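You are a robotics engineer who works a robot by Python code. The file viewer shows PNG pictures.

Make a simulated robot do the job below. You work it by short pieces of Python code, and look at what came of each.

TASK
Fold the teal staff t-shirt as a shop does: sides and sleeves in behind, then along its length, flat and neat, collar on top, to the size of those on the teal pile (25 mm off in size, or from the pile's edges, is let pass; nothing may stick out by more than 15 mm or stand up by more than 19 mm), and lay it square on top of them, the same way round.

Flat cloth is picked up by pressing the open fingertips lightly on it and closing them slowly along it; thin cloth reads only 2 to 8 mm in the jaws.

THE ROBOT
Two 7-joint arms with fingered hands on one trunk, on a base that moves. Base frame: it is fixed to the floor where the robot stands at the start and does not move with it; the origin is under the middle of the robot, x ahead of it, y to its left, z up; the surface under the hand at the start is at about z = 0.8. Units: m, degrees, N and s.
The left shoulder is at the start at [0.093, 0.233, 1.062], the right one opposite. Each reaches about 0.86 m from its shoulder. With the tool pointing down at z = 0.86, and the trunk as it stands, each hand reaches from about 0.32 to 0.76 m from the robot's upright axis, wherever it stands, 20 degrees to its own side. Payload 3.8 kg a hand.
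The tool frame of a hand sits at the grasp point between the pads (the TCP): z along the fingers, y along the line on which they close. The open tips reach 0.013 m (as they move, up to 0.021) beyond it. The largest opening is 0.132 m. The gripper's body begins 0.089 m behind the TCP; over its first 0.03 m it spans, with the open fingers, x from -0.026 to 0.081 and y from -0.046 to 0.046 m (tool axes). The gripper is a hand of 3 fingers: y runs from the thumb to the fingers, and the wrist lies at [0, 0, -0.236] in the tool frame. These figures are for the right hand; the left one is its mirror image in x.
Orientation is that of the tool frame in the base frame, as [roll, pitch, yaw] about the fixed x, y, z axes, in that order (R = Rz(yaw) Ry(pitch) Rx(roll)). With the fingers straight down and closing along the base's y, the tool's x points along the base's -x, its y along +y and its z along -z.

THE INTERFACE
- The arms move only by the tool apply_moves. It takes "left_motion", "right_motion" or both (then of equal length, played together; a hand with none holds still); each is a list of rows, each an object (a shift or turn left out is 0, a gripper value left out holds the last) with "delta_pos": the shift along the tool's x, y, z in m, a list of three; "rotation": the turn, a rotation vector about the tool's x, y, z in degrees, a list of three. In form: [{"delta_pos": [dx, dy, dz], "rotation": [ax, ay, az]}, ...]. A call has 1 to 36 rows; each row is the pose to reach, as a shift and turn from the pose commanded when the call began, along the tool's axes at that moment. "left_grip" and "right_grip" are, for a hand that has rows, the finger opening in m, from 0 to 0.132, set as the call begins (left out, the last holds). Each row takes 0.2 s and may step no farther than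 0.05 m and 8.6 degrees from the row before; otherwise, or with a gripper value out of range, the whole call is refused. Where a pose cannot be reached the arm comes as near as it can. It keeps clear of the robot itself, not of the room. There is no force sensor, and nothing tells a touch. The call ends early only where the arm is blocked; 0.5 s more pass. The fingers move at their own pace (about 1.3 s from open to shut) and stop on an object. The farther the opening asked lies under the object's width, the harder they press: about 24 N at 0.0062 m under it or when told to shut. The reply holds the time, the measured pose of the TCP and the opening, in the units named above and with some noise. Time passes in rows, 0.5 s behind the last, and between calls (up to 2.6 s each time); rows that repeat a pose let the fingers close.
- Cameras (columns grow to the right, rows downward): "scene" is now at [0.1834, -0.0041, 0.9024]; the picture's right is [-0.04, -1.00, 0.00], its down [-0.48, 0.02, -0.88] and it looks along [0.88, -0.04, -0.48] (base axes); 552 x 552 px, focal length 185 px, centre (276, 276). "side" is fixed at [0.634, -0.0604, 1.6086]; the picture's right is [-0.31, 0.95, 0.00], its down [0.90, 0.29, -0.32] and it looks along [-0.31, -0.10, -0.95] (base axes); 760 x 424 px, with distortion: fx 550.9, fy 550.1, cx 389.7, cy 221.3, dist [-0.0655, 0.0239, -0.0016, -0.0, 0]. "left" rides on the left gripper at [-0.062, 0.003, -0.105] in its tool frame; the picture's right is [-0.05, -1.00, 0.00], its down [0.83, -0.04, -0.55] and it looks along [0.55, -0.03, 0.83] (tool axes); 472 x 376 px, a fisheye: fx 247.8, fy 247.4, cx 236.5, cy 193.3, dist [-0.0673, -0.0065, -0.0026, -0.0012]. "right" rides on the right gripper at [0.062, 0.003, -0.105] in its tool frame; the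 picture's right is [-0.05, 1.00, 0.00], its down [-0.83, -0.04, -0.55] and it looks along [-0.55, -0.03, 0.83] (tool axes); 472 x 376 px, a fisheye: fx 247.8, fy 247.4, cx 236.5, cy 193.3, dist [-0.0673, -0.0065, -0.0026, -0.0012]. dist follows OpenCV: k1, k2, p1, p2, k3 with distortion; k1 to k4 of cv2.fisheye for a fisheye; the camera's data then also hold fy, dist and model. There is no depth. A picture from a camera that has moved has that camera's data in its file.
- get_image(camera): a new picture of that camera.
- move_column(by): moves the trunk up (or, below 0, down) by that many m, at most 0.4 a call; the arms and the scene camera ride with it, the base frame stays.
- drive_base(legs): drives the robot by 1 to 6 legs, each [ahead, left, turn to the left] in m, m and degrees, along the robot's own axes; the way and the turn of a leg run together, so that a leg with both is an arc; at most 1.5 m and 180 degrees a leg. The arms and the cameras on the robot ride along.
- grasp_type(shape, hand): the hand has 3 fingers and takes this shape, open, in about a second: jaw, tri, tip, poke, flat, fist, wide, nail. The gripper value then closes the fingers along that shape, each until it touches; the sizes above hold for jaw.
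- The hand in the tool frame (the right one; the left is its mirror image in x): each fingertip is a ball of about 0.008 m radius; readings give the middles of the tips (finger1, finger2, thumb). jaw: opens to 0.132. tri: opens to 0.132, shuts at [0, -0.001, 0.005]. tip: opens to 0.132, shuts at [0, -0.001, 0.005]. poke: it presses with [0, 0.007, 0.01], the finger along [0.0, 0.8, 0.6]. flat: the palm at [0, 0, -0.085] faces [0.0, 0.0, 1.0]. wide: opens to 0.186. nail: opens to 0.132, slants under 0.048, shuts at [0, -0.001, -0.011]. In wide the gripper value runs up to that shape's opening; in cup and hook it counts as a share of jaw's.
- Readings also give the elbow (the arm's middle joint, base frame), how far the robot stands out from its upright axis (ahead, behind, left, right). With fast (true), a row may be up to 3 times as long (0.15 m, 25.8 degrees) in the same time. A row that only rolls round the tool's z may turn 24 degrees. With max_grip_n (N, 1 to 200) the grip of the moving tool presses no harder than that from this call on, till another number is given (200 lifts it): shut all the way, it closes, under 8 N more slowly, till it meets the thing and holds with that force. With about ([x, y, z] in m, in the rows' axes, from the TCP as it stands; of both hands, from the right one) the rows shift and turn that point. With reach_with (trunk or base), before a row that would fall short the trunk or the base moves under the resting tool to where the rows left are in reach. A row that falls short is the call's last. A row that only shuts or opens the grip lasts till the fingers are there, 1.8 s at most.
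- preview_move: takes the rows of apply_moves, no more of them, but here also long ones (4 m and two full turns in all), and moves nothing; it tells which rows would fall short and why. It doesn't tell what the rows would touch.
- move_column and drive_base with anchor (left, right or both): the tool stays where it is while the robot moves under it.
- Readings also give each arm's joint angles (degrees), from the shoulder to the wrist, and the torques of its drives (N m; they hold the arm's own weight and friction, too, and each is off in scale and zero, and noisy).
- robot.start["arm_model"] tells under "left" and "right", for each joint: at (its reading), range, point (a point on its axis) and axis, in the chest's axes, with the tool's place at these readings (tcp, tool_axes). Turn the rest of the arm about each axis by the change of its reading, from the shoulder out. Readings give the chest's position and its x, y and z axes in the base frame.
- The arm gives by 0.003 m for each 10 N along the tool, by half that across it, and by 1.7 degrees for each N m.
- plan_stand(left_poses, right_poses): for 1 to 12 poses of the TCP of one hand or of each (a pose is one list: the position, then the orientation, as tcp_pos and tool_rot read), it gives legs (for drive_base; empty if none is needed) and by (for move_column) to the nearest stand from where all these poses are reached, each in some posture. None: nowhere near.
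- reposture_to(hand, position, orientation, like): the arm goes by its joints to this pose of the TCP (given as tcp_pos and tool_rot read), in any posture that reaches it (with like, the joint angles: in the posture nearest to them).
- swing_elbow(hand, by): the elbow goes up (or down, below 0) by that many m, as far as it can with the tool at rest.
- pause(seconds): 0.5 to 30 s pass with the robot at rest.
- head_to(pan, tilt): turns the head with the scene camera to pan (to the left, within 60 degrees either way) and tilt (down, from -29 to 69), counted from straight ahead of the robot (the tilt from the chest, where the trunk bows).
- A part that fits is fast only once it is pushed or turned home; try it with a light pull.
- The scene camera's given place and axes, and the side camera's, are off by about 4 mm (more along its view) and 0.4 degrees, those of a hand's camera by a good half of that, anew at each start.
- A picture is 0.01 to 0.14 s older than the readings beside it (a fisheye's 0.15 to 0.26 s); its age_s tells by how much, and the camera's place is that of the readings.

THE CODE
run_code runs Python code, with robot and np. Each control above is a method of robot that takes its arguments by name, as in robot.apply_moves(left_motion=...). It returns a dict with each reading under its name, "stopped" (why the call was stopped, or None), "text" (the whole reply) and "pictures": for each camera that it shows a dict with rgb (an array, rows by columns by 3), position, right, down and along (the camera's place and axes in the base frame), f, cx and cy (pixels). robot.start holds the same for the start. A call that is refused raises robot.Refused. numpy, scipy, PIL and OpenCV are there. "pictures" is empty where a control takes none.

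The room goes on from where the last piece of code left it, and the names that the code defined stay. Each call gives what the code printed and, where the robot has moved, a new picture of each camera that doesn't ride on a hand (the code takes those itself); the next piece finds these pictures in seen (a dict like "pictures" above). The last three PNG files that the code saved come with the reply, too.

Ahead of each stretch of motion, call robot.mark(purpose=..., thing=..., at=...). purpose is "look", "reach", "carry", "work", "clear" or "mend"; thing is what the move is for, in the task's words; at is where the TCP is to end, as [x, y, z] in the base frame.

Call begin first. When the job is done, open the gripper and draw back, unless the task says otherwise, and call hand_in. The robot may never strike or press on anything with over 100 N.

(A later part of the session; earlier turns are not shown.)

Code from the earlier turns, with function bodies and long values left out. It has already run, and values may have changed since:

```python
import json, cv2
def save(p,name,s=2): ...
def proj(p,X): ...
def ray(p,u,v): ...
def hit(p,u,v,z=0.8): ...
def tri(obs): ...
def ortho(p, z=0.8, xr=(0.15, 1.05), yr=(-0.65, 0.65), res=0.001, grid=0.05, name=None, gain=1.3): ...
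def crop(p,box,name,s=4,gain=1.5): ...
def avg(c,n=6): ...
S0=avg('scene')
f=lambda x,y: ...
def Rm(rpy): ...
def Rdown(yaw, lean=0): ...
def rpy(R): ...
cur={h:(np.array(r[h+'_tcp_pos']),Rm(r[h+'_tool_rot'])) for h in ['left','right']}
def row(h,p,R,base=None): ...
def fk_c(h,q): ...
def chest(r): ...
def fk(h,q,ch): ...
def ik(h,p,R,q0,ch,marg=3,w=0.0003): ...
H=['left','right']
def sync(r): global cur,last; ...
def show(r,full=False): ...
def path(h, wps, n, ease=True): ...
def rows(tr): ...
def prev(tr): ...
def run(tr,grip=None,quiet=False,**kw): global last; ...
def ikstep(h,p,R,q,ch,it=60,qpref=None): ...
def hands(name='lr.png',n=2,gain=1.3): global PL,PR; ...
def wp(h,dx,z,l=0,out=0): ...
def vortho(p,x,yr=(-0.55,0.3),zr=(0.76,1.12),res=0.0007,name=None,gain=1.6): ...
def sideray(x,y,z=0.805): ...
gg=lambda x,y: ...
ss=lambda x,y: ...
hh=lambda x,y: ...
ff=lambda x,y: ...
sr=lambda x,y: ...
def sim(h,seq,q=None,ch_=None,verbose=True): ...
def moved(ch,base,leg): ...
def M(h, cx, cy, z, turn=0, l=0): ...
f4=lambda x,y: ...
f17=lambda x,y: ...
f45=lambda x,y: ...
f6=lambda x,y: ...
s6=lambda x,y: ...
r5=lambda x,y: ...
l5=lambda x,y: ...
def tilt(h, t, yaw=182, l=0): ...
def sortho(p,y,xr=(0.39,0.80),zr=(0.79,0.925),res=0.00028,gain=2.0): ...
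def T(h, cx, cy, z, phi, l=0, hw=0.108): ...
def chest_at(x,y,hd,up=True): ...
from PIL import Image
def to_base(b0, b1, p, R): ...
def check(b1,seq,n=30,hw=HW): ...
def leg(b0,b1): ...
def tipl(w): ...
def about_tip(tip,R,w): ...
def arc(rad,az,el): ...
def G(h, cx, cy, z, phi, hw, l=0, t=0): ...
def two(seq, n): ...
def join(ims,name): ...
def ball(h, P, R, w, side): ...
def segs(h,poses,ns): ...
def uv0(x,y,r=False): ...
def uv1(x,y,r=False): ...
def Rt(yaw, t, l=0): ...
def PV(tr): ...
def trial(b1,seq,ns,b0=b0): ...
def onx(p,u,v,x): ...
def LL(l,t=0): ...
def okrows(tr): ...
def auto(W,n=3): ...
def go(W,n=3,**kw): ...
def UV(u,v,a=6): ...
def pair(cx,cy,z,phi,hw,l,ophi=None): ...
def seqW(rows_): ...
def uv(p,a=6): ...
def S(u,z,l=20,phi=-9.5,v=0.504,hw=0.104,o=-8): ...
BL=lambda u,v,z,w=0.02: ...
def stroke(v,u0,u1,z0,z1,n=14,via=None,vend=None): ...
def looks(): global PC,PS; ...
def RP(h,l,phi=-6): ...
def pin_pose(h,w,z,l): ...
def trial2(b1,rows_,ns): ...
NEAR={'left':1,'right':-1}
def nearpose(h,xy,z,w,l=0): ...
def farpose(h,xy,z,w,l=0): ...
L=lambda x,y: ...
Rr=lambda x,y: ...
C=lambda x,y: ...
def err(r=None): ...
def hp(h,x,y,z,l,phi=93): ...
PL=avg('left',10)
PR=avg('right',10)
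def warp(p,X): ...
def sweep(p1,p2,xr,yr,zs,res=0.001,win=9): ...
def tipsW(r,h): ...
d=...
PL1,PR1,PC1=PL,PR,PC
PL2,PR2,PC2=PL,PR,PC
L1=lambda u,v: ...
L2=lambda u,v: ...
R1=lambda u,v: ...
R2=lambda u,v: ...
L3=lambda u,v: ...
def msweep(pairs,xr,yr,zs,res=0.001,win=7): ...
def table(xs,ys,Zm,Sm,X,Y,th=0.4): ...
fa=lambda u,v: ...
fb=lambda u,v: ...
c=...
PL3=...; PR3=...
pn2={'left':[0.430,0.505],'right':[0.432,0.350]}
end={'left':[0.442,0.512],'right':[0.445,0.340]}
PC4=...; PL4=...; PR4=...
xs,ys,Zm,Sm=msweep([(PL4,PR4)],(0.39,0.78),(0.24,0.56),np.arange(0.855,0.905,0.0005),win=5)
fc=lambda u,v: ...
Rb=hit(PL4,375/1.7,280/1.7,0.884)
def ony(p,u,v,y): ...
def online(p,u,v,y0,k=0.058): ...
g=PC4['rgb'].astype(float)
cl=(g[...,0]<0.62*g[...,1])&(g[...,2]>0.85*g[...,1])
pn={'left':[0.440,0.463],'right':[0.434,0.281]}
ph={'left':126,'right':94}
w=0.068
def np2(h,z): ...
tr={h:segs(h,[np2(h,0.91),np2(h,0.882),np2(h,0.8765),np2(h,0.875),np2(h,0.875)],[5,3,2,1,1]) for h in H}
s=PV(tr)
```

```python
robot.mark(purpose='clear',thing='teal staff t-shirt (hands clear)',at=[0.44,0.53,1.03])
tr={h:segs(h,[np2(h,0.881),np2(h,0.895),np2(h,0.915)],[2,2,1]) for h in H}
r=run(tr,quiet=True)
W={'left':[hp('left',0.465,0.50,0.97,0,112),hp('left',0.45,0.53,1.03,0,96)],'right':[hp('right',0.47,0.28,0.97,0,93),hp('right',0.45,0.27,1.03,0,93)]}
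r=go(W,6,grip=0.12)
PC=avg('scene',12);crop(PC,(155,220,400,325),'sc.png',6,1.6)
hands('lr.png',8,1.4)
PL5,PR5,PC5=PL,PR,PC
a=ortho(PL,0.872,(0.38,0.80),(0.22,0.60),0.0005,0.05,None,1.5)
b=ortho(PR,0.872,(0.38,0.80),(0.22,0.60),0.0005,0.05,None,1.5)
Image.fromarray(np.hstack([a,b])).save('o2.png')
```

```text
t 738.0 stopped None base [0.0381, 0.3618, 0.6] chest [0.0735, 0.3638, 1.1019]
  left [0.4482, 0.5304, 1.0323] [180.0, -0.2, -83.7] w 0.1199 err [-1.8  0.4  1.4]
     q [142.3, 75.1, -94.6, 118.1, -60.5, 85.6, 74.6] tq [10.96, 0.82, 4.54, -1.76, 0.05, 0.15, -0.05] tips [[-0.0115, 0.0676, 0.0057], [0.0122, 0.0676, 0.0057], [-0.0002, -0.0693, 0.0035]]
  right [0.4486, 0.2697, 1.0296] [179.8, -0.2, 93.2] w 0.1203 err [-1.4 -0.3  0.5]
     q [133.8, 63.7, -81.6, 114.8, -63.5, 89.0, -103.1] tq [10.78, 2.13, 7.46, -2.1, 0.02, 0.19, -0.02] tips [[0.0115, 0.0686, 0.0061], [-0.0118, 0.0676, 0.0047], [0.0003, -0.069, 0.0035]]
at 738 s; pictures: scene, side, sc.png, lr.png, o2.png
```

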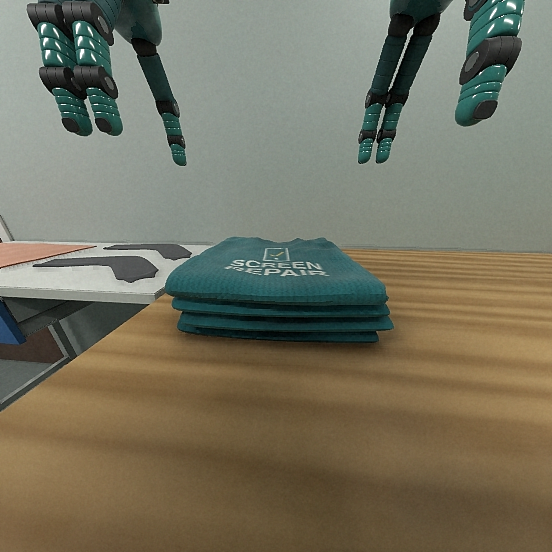

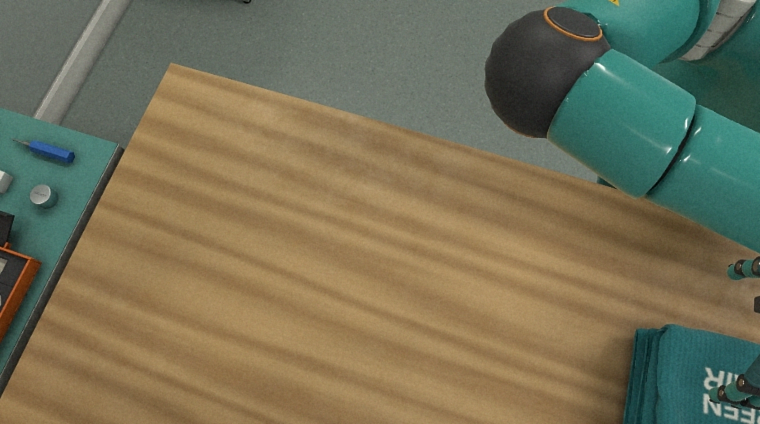

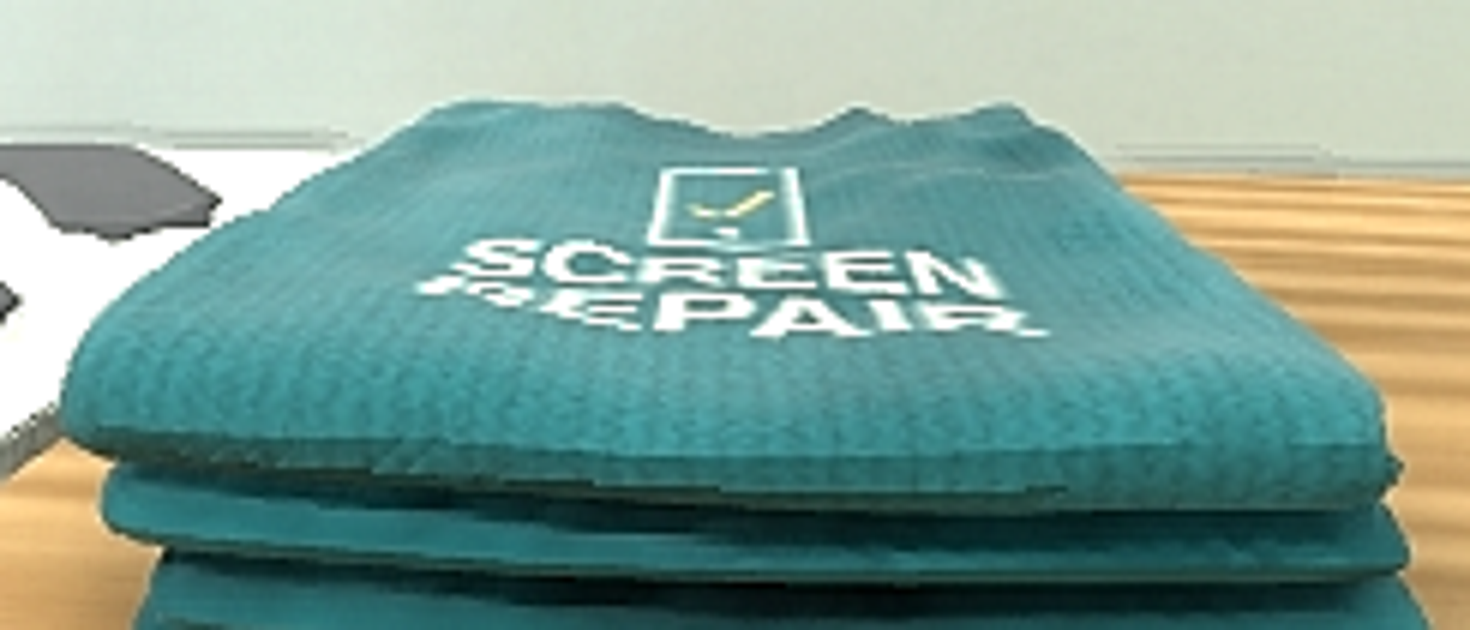

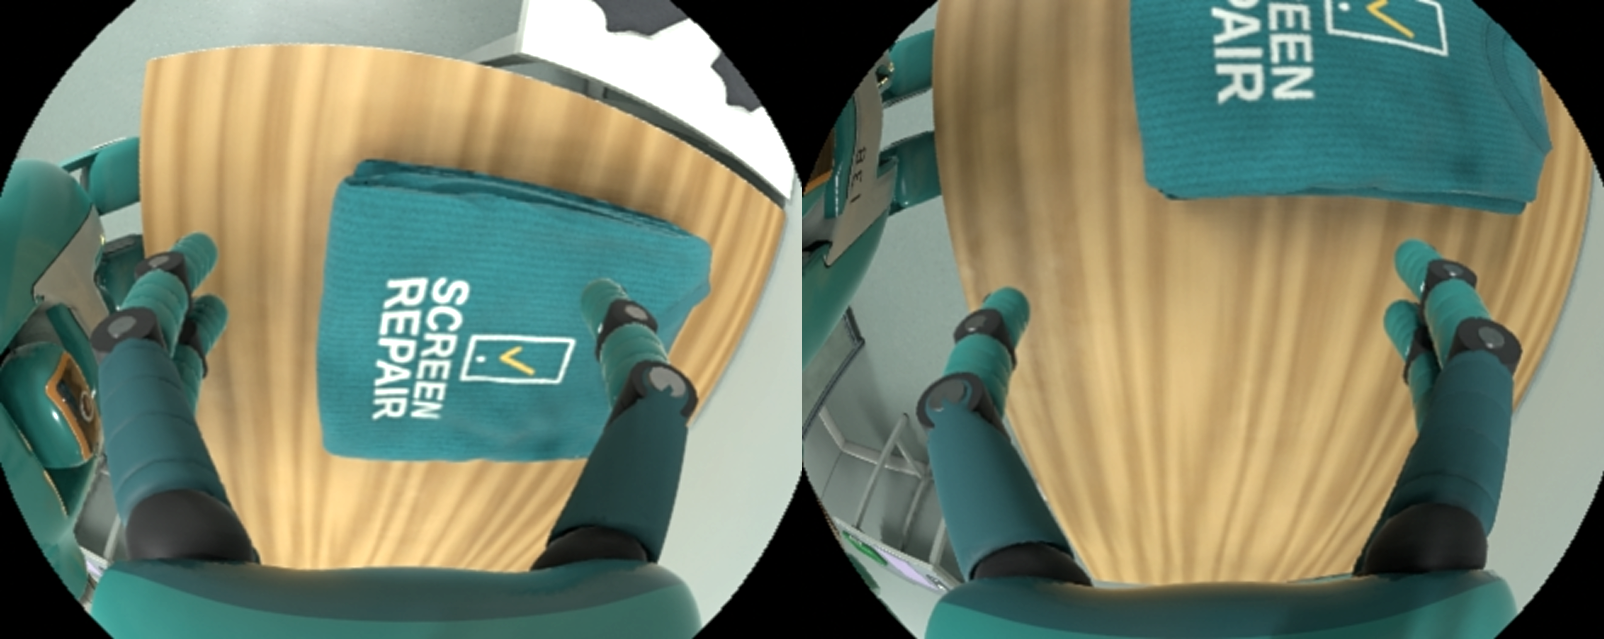

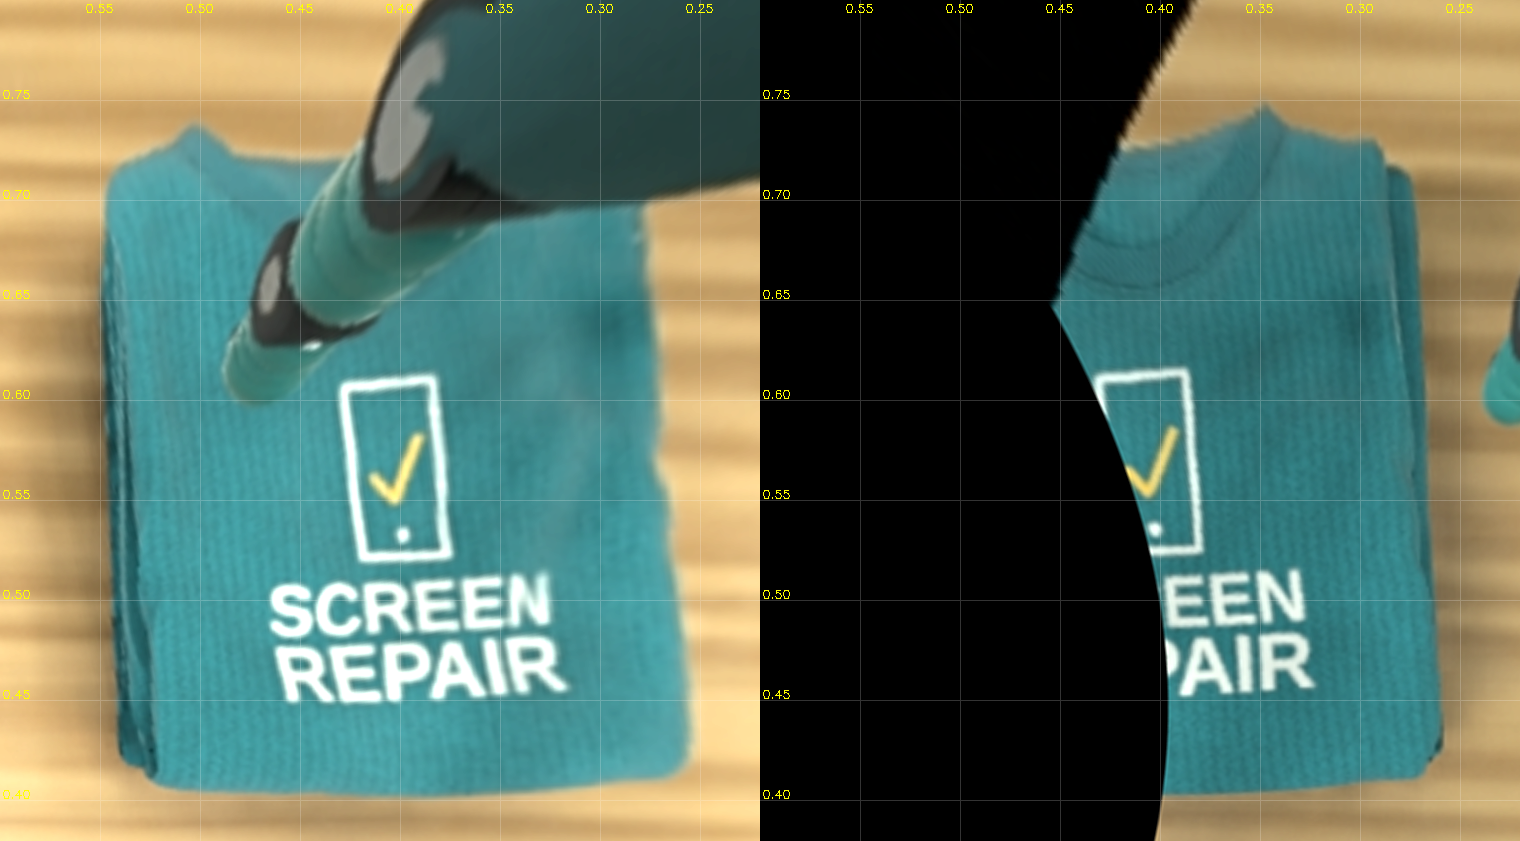

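```python
crop(PL5,(180,80,430,170),'a.png',6,2.0)
crop(PL4,(170,75,440,165),'b.png',6,2.0)
crop(PR5,(185,70,450,140),'c.png',6,2.2)
fc=lambda u,v:(PC5,155+u/6-0.42,220+v/6-0.42)
print('logo',onx(*fc(797,172),0.616),'R of REPAIR',onx(*fc(418,294),0.45),'Lsh',onx(*fc(480,102),0.69),'Rsh',onx(*fc(1005,104),0.70))
```

```text
logo [0.616 0.386 0.879] R of REPAIR [0.45  0.461 0.891] Lsh [0.69  0.522 0.889] Rsh [0.7   0.304 0.89 ]
at 738 s; pictures: a.png, b.png, c.png
```

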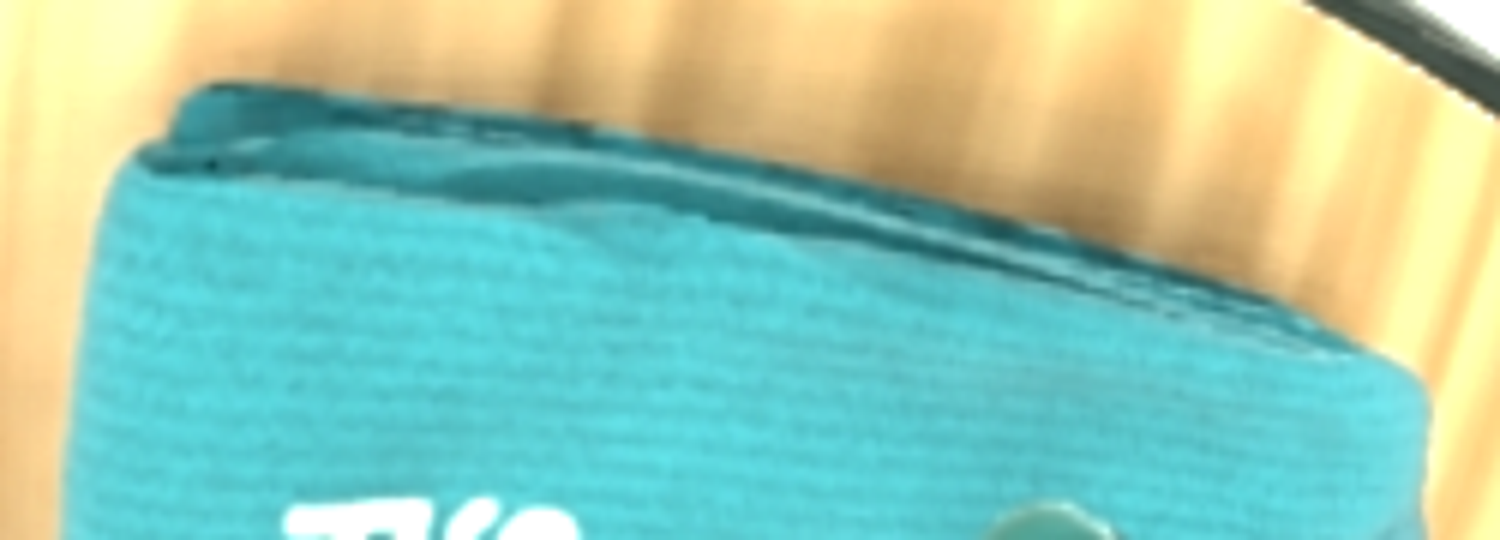

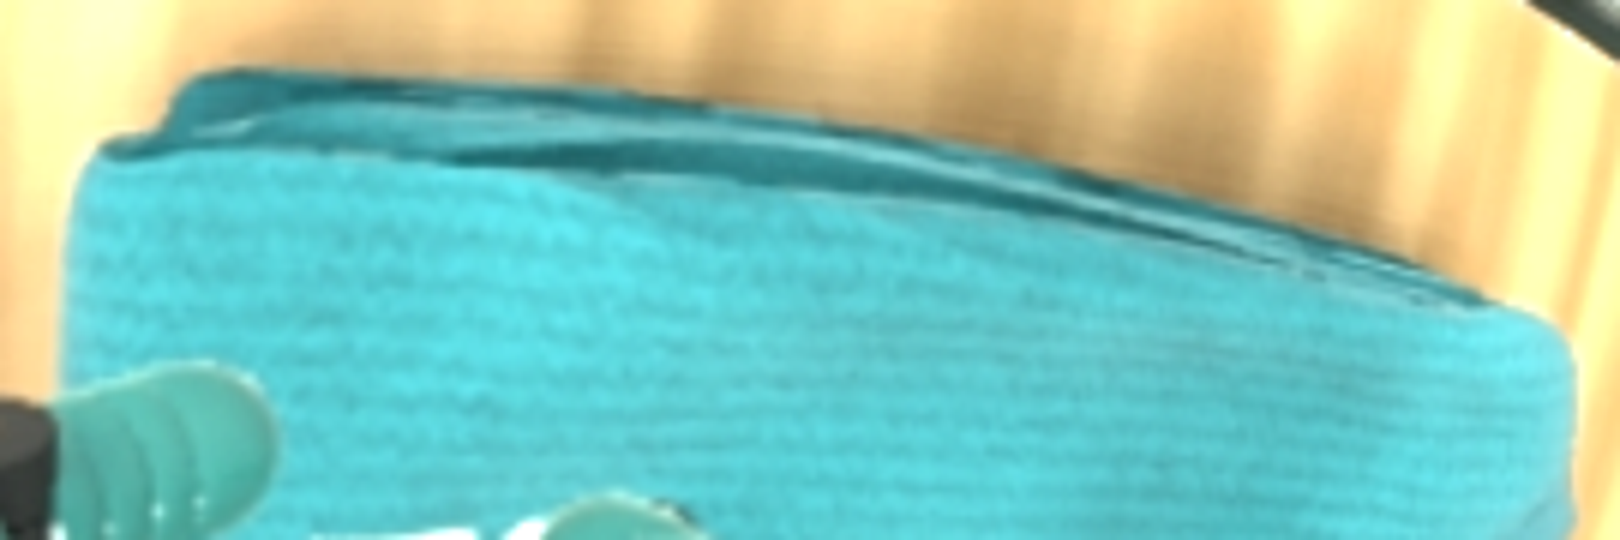

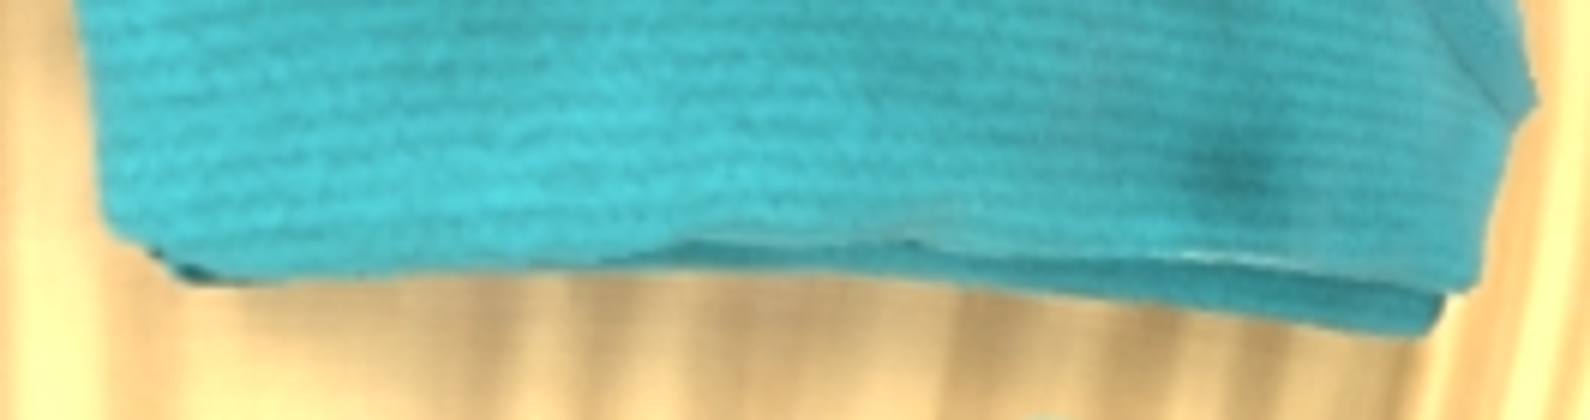

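```python
PS=avg('side',16)
box=(615,310,715,424)
def cr(p,g): return cv2.resize(np.clip(p['rgb'][box[1]:box[3],box[0]:box[2]]*g,0,255).astype(np.uint8),None,fx=7,fy=7,interpolation=cv2.INTER_CUBIC)
try: base_=S0 if isinstance(S0,dict) and 'rgb' in S0 else robot.start['pictures']['side']
except Exception: base_=robot.start['pictures']['side']
Image.fromarray(np.hstack([cr(base_,2.0),cr(PS,2.0)])).save('s.png')
PR5=avg('right',16)
a=ortho(PR5,0.862,(0.39,0.78),(0.24,0.34),0.0004,0.01,None,2.2)
b=ortho(PR2,0.862,(0.39,0.78),(0.24,0.34),0.0004,0.01,None,2.2)
c=ortho(PR1,0.862,(0.39,0.78),(0.24,0.34),0.0004,0.01,None,2.2)
d=ortho(PR3,0.862,(0.39,0.78),(0.24,0.34),0.0004,0.01,None,2.2)
Image.fromarray(np.hstack([a,b,c,d])).save('o2.png')
for p in (PR5,PR2,PR1,PR3): print(np.round(p['position'],3))
```

```text
Traceback (most recent call last):
  File "code305", line 6, in <module>
    Image.fromarray(np.hstack([cr(base_,2.0),cr(PS,2.0)])).save('s.png')
                               ~~^^^^^^^^^^^
  File "code305", line 3, in cr
    def cr(p,g): return cv2.resize(np.clip(p['rgb'][box[1]:box[3],box[0]:box[2]]*g,0,255).astype(np.uint8),None,fx=7,fy=7,interpolation=cv2.INTER_CUBIC)
                        ~~~~~~~~~~^^^^^^^^^^^^^^^^^^^^^^^^^^^^^^^^^^^^^^^^^^^^^^^^^^^^^^^^^^^^^^^^^^^^^^^^^^^^^^^^^^^^^^^^^^^^^^^^^^^^^^^^^^^^^^^^^^^^^^
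cv2.error: OpenCV(4.12.0) /io/opencv/modules/imgproc/src/resize.cpp:4208: error: (-215:Assertion failed) !ssize.empty() in function 'resize'
at 738 s; pictures: none, as the robot has not moved
```

```python
base_=robot.start['pictures']['side']
Image.fromarray(np.hstack([cr(base_,2.0),cr(PS,2.0)])).save('s.png')
PR5=avg('right',16)
a=ortho(PR5,0.862,(0.39,0.78),(0.24,0.34),0.0004,0.02,None,2.2)
b=ortho(PR2,0.862,(0.39,0.78),(0.24,0.34),0.0004,0.02,None,2.2)
c=ortho(PR1,0.862,(0.39,0.78),(0.24,0.34),0.0004,0.02,None,2.2)
d=ortho(PR3,0.862,(0.39,0.78),(0.24,0.34),0.0004,0.02,None,2.2)
Image.fromarray(np.hstack([a,b,c,d])).save('o2.png')
for p in (PR5,PR2,PR1,PR3): print(np.round(p['position'],3))
```

```text
[0.448 0.332 1.134]
[0.684 0.375 1.043]
[0.489 0.362 1.067]
[0.454 0.352 1.043]
at 738 s; pictures: s.png, o2.png
```

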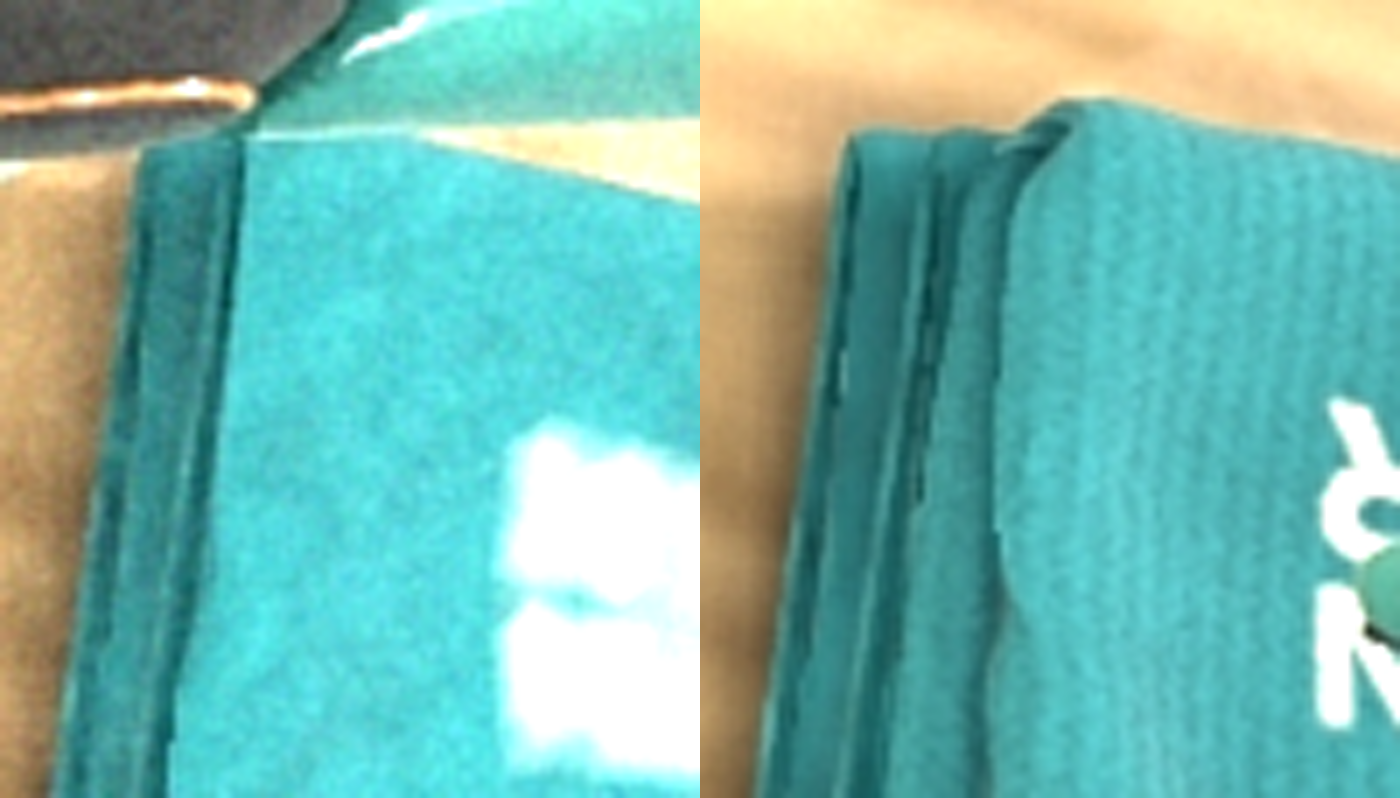

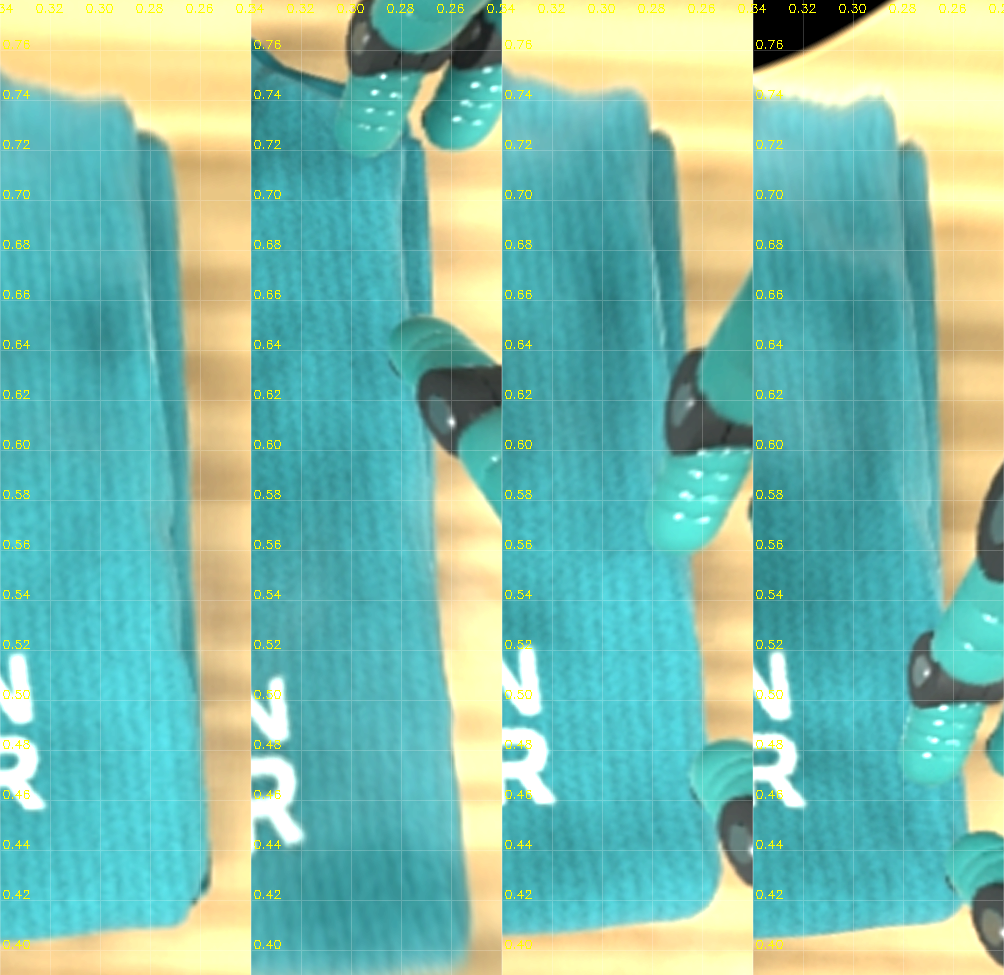

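```python
PL5=avg('left',16)
ims=[ortho(p,0.87,(0.39,0.78),(0.48,0.58),0.0004,0.02,None,1.8) for p in (PL5,PL4,PL1,PL2,PL3)]
Image.fromarray(np.hstack(ims)).save('o2.png')
for p in (PL5,PL4,PL1,PL2,PL3): print(np.round(p['position'],3))
```

```text
[0.438 0.592 1.136]
[0.453 0.575 1.102]
[0.474 0.554 1.068]
[0.668 0.564 1.045]
[0.447 0.524 1.045]
at 738 s; pictures: o2.png
```

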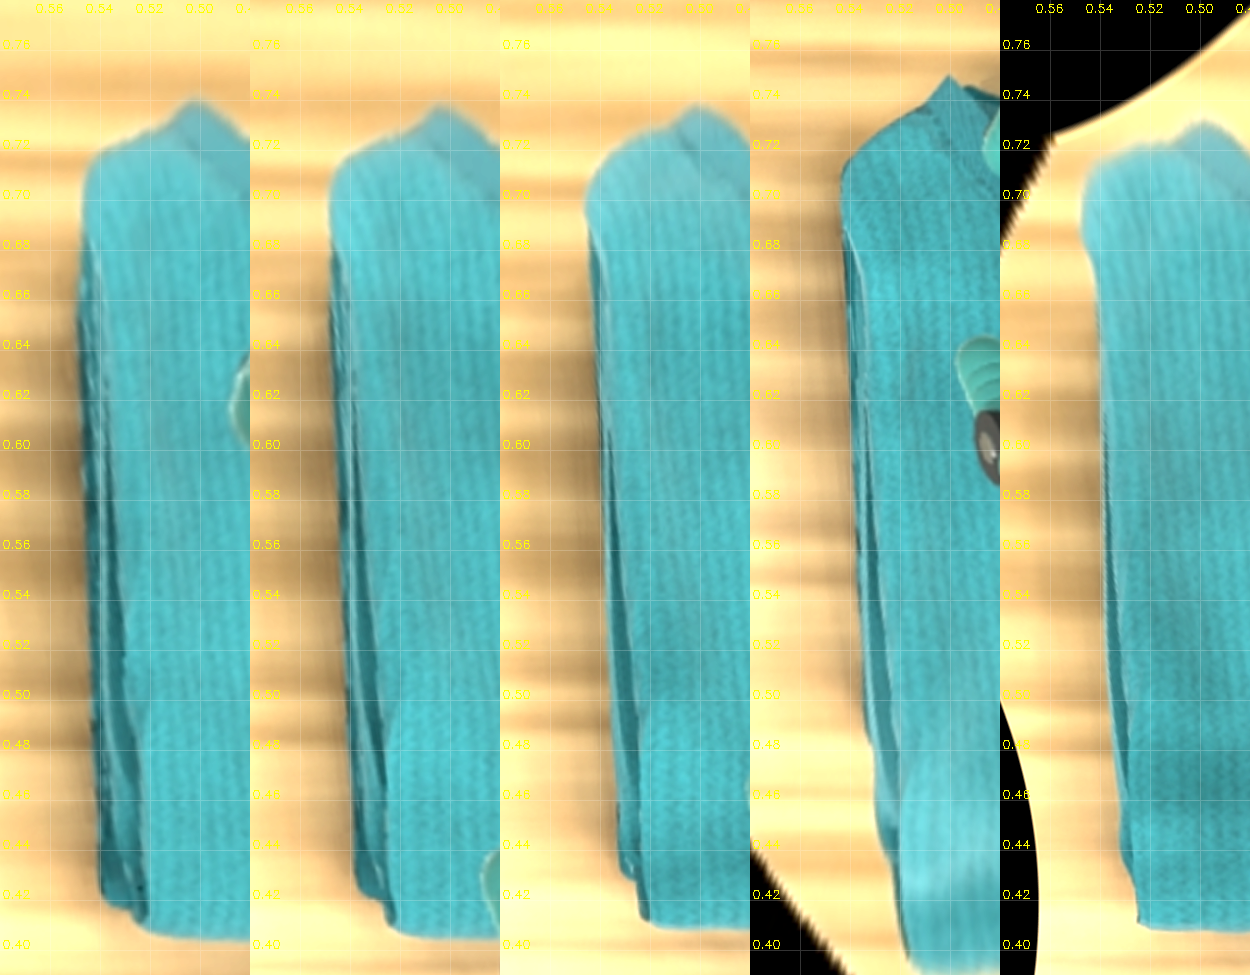

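```python
h='right'; pr=np.array([0.640,0.312]); w=0.045
robot.mark(purpose='reach',thing='teal staff t-shirt (right shoulder)',at=[0.671,0.314,0.879])
t1=path(h,[nearpose(h,pr+[-0.03,-0.004],0.95,w,0),nearpose(h,pr,0.905,w,0)],8)
c0=cur[h];cur[h]=t1[-1]
t2=segs(h,[nearpose(h,pr,0.881,w,0),nearpose(h,pr,0.875,w,0),nearpose(h,pr,0.874,w,0)],[2,2,1]);cur[h]=c0
tr={h:t1+t2}
s=PV(tr);print(okrows(tr),s)
if s=='OK' and okrows(tr):
    r=run(tr,grip=w)
    PRa=avg('right',8)
    crop(PRa,(0,60,420,280),'a.png',3.5,2.0)
    ortho(PRa,0.868,(0.54,0.79),(0.24,0.42),0.0004,0.02,'o2.png',2.0)
```

```text
True OK
t 741.1 stopped None base [0.0381, 0.3618, 0.6] chest [0.0732, 0.3638, 1.102]
  left [0.4481, 0.5301, 1.0318] [179.9, -0.2, -83.6] w 0.1199 err [-1.9  0.1  0.9]
     q [143.0, 75.0, -95.7, 118.0, -60.3, 85.1, 74.5] tq [10.79, 0.81, 4.17, -2.05, 0.0, 0.13, -0.06] tips [[-0.0115, 0.0676, 0.0057], [0.0122, 0.0676, 0.0057], [-0.0002, -0.0693, 0.0035]]
  right [0.6713, 0.3142, 0.8799] [179.6, -0.2, 93.2] w 0.0448 err [0.3 0.6 1. ]
     q [117.5, 33.0, -88.9, 54.6, -76.7, 82.9, -137.1] tq [14.09, 4.74, 4.99, -0.77, 0.04, -0.01, -0.01] tips [[0.0126, 0.0302, 0.0049], [-0.0119, 0.0301, 0.0054], [-0.0008, -0.0319, 0.0035]]
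at 741 s; pictures: scene, side, a.png, o2.png
```

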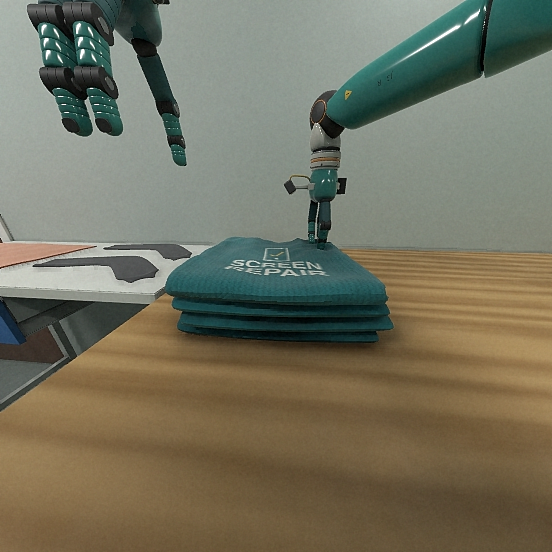

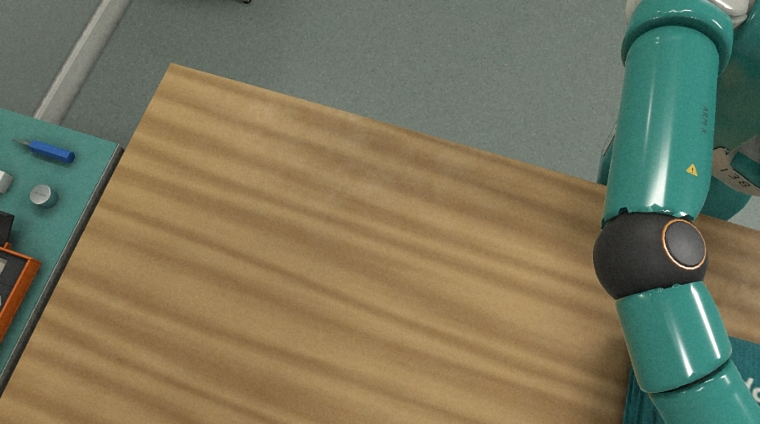

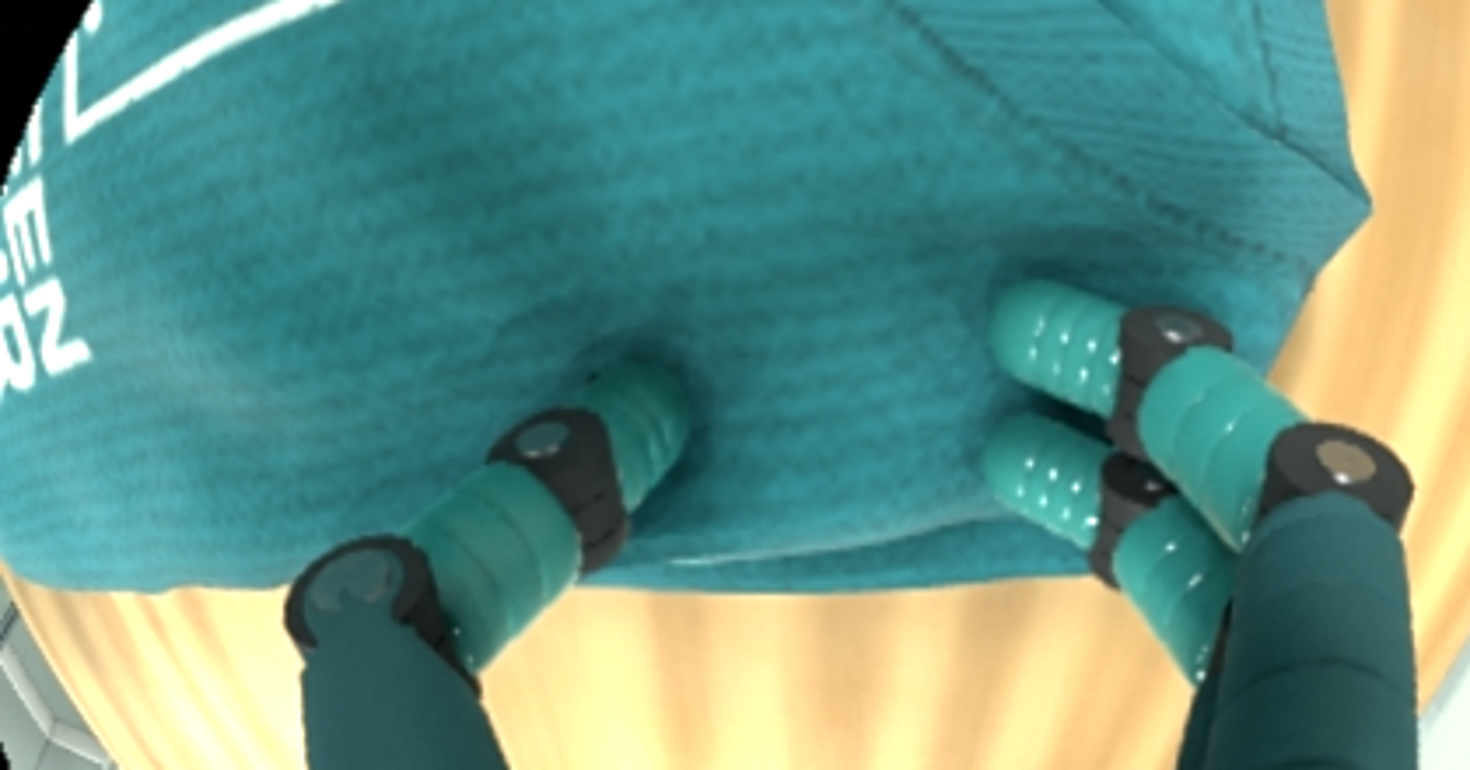

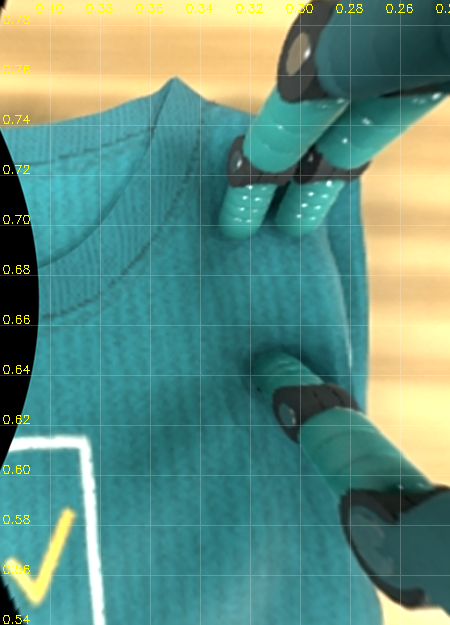

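```python
robot.mark(purpose='work',thing='teal staff t-shirt (cover the under half on the right)',at=[0.671,0.303,0.879])
tr={h:[nearpose(h,pr+[0,-d],0.8742,w,0) for d in (0.002,0.005,0.008,0.011)]}
r=run(tr)
PRb=avg('right',8)
crop(PRb,(0,60,420,280),'a.png',3.5,2.0)
a=ortho(PRa,0.868,(0.54,0.79),(0.24,0.42),0.0004,0.02,None,2.0)
b=ortho(PRb,0.868,(0.54,0.79),(0.24,0.42),0.0004,0.02,None,2.0)
Image.fromarray(np.hstack([a,b])).save('o2.png')
PC=avg('scene',6);crop(PC,(155,220,400,325),'sc.png',6,1.6)
```

```text
t 742.4 stopped None base [0.0381, 0.3618, 0.6] chest [0.0734, 0.364, 1.1019]
  left [0.4485, 0.5308, 1.0319] [179.9, -0.2, -83.6] w 0.1199 err [-1.5  0.8  1. ]
     q [143.0, 75.0, -95.7, 118.0, -60.3, 85.2, 74.4] tq [11.21, 1.31, 4.4, -1.94, -0.01, 0.15, -0.03] tips [[-0.0115, 0.0676, 0.0057], [0.0122, 0.0676, 0.0057], [-0.0002, -0.0693, 0.0035]]
  right [0.6716, 0.3046, 0.8804] [179.6, -0.3, 93.3] w 0.0452 err [0.6 2.  1.3]
     q [117.2, 34.6, -88.8, 56.2, -76.8, 82.6, -137.3] tq [13.9, 5.48, 4.46, -1.45, -0.28, 0.55, -0.02] tips [[0.0116, 0.031, 0.0051], [-0.0124, 0.0311, 0.0057], [0.0006, -0.0304, 0.0036]]
at 742 s; pictures: scene, side, a.png, o2.png, sc.png
```

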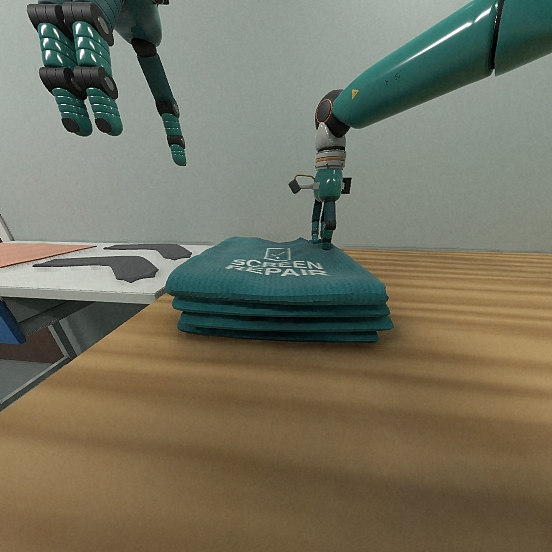

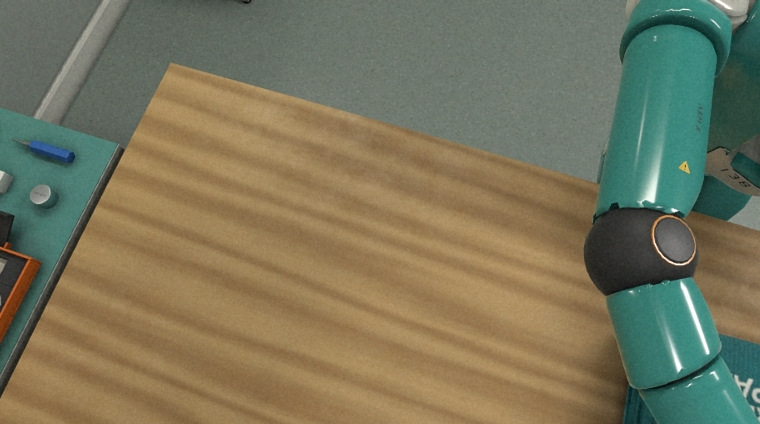

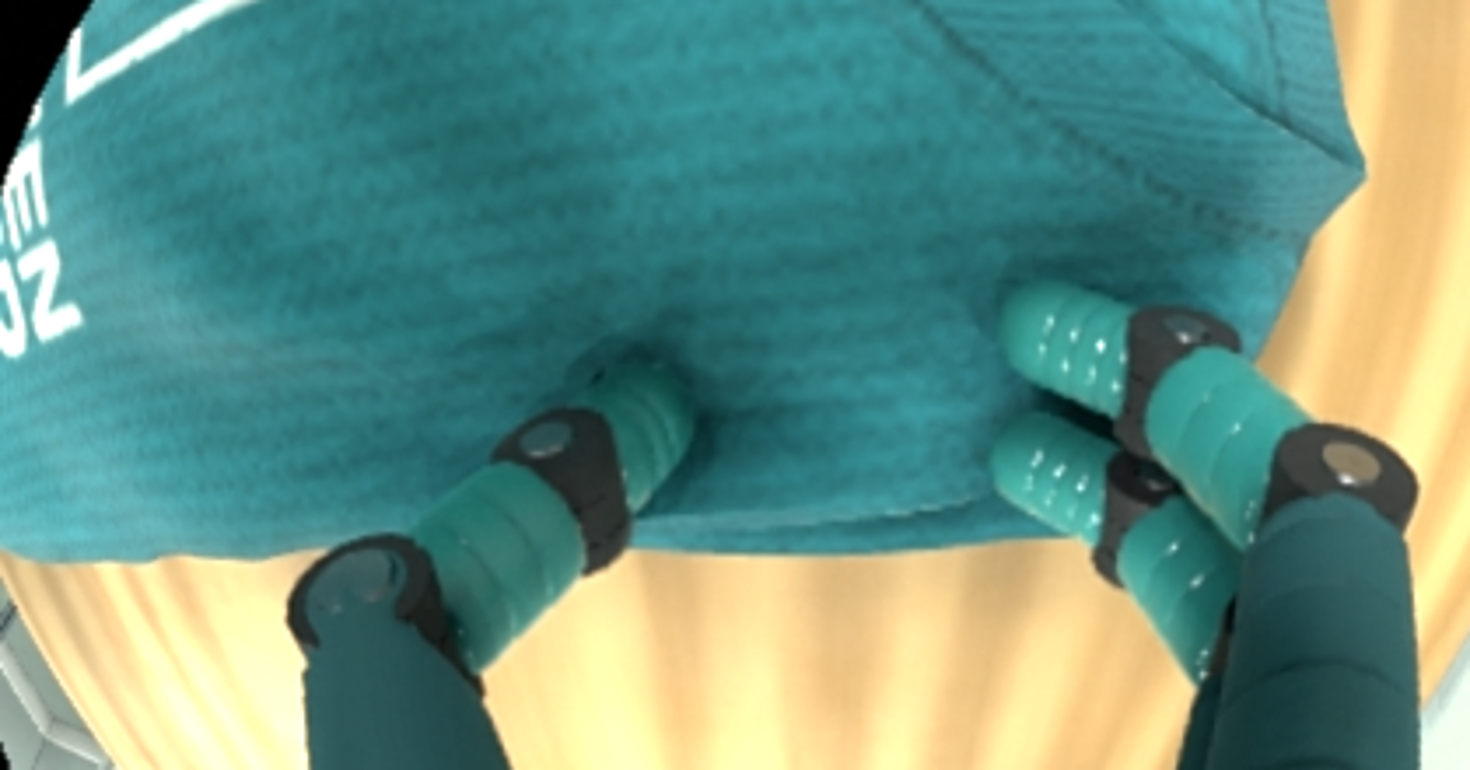

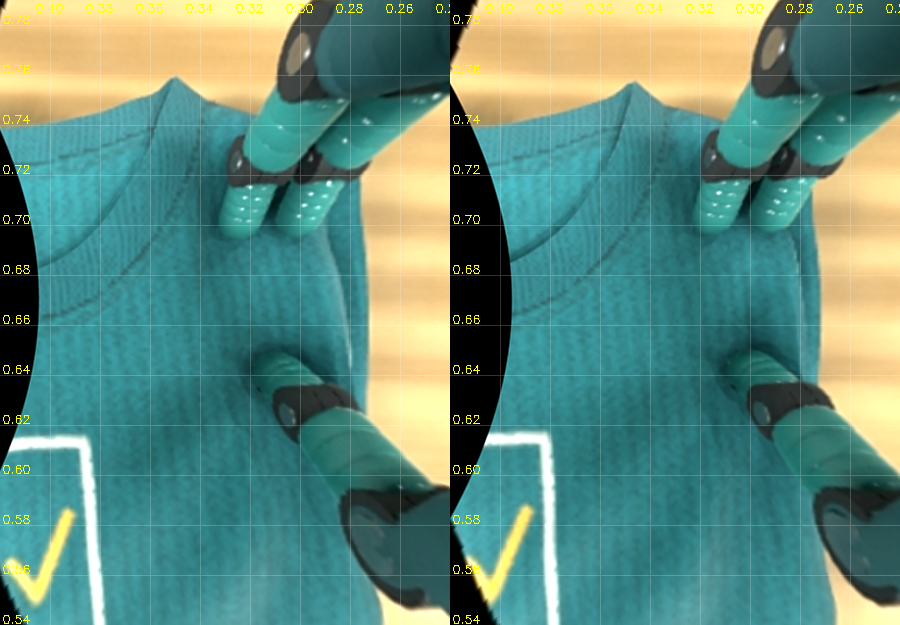

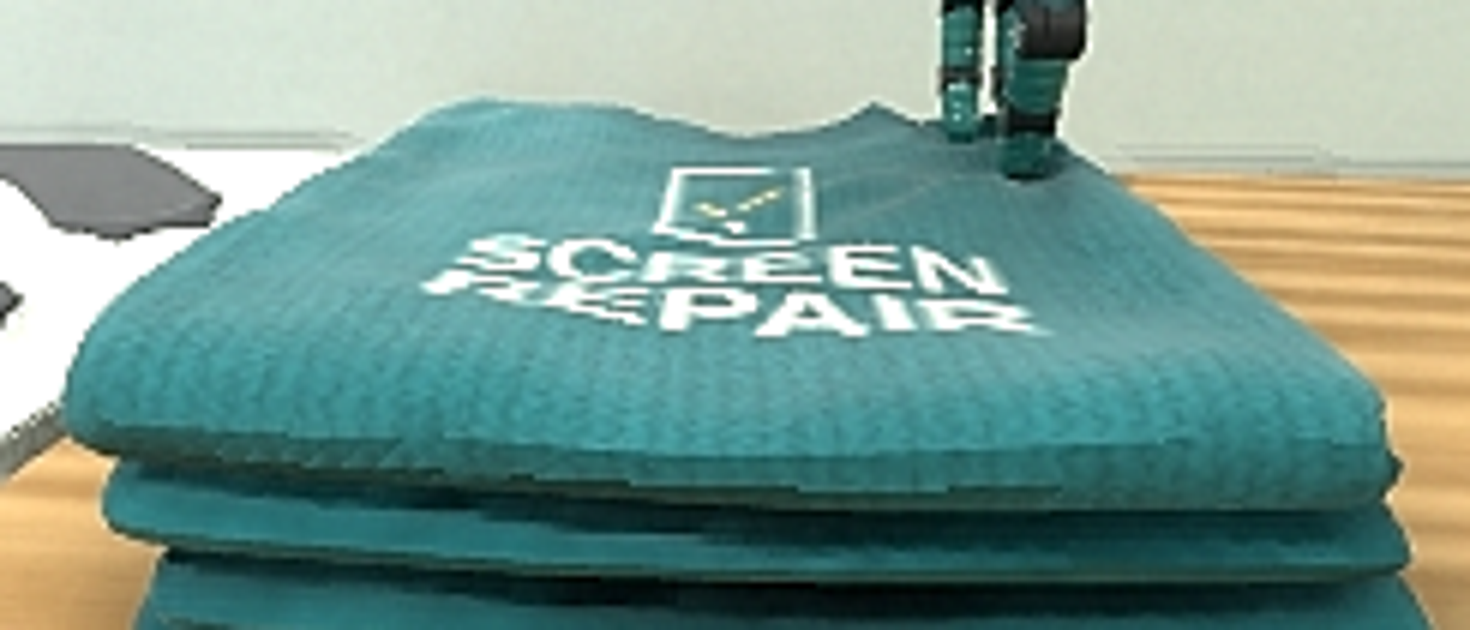

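```python
robot.mark(purpose='clear',thing='teal staff t-shirt (lift off the shoulder)',at=[0.665,0.30,0.95])
q=pr+[0,-0.010]
tr={h:segs(h,[nearpose(h,q,0.881,w,0),nearpose(h,q,0.90,w,0),nearpose(h,q+[-0.008,-0.004],0.945,w,0)],[2,2,2])}
r=run(tr)
PRc=avg('right',10);PL6=avg('left',10)
a=ortho(PR2,0.868,(0.54,0.79),(0.24,0.42),0.0004,0.02,None,2.0)
b=ortho(PRc,0.868,(0.54,0.79),(0.24,0.42),0.0004,0.02,None,2.0)
Image.fromarray(np.hstack([a,b])).save('o2.png')
ims=[ortho(p,0.87,(0.39,0.78),(0.44,0.58),0.0005,0.02,None,1.8) for p in (PL5,PL6)]
Image.fromarray(np.hstack(ims)).save('o3.png')
PC=avg('scene',12);crop(PC,(155,220,400,325),'sc.png',6,1.6)
```

```text
t 744.1 stopped None base [0.0381, 0.3618, 0.6] chest [0.0737, 0.3637, 1.1019]
  left [0.4489, 0.5304, 1.032] [179.9, -0.2, -83.6] w 0.1199 err [-1.1  0.4  1.1]
     q [143.0, 75.0, -95.7, 118.0, -60.3, 85.2, 74.4] tq [11.03, 0.75, 4.64, -2.12, 0.03, 0.18, -0.01] tips [[-0.0115, 0.0676, 0.0057], [0.0122, 0.0676, 0.0057], [-0.0002, -0.0693, 0.0035]]
  right [0.6632, 0.2992, 0.9497] [179.8, -0.2, 93.2] w 0.045 err [ 0.2 -0.4 -0.2]
     q [122.7, 37.8, -86.5, 58.3, -74.6, 89.1, -136.5] tq [16.33, 4.25, 7.11, -1.58, 0.13, 0.2, -0.1] tips [[0.0116, 0.031, 0.0051], [-0.0118, 0.0305, 0.0054], [-0.0002, -0.0317, 0.0034]]
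at 744 s; pictures: scene, side, o2.png, o3.png, sc.png
```

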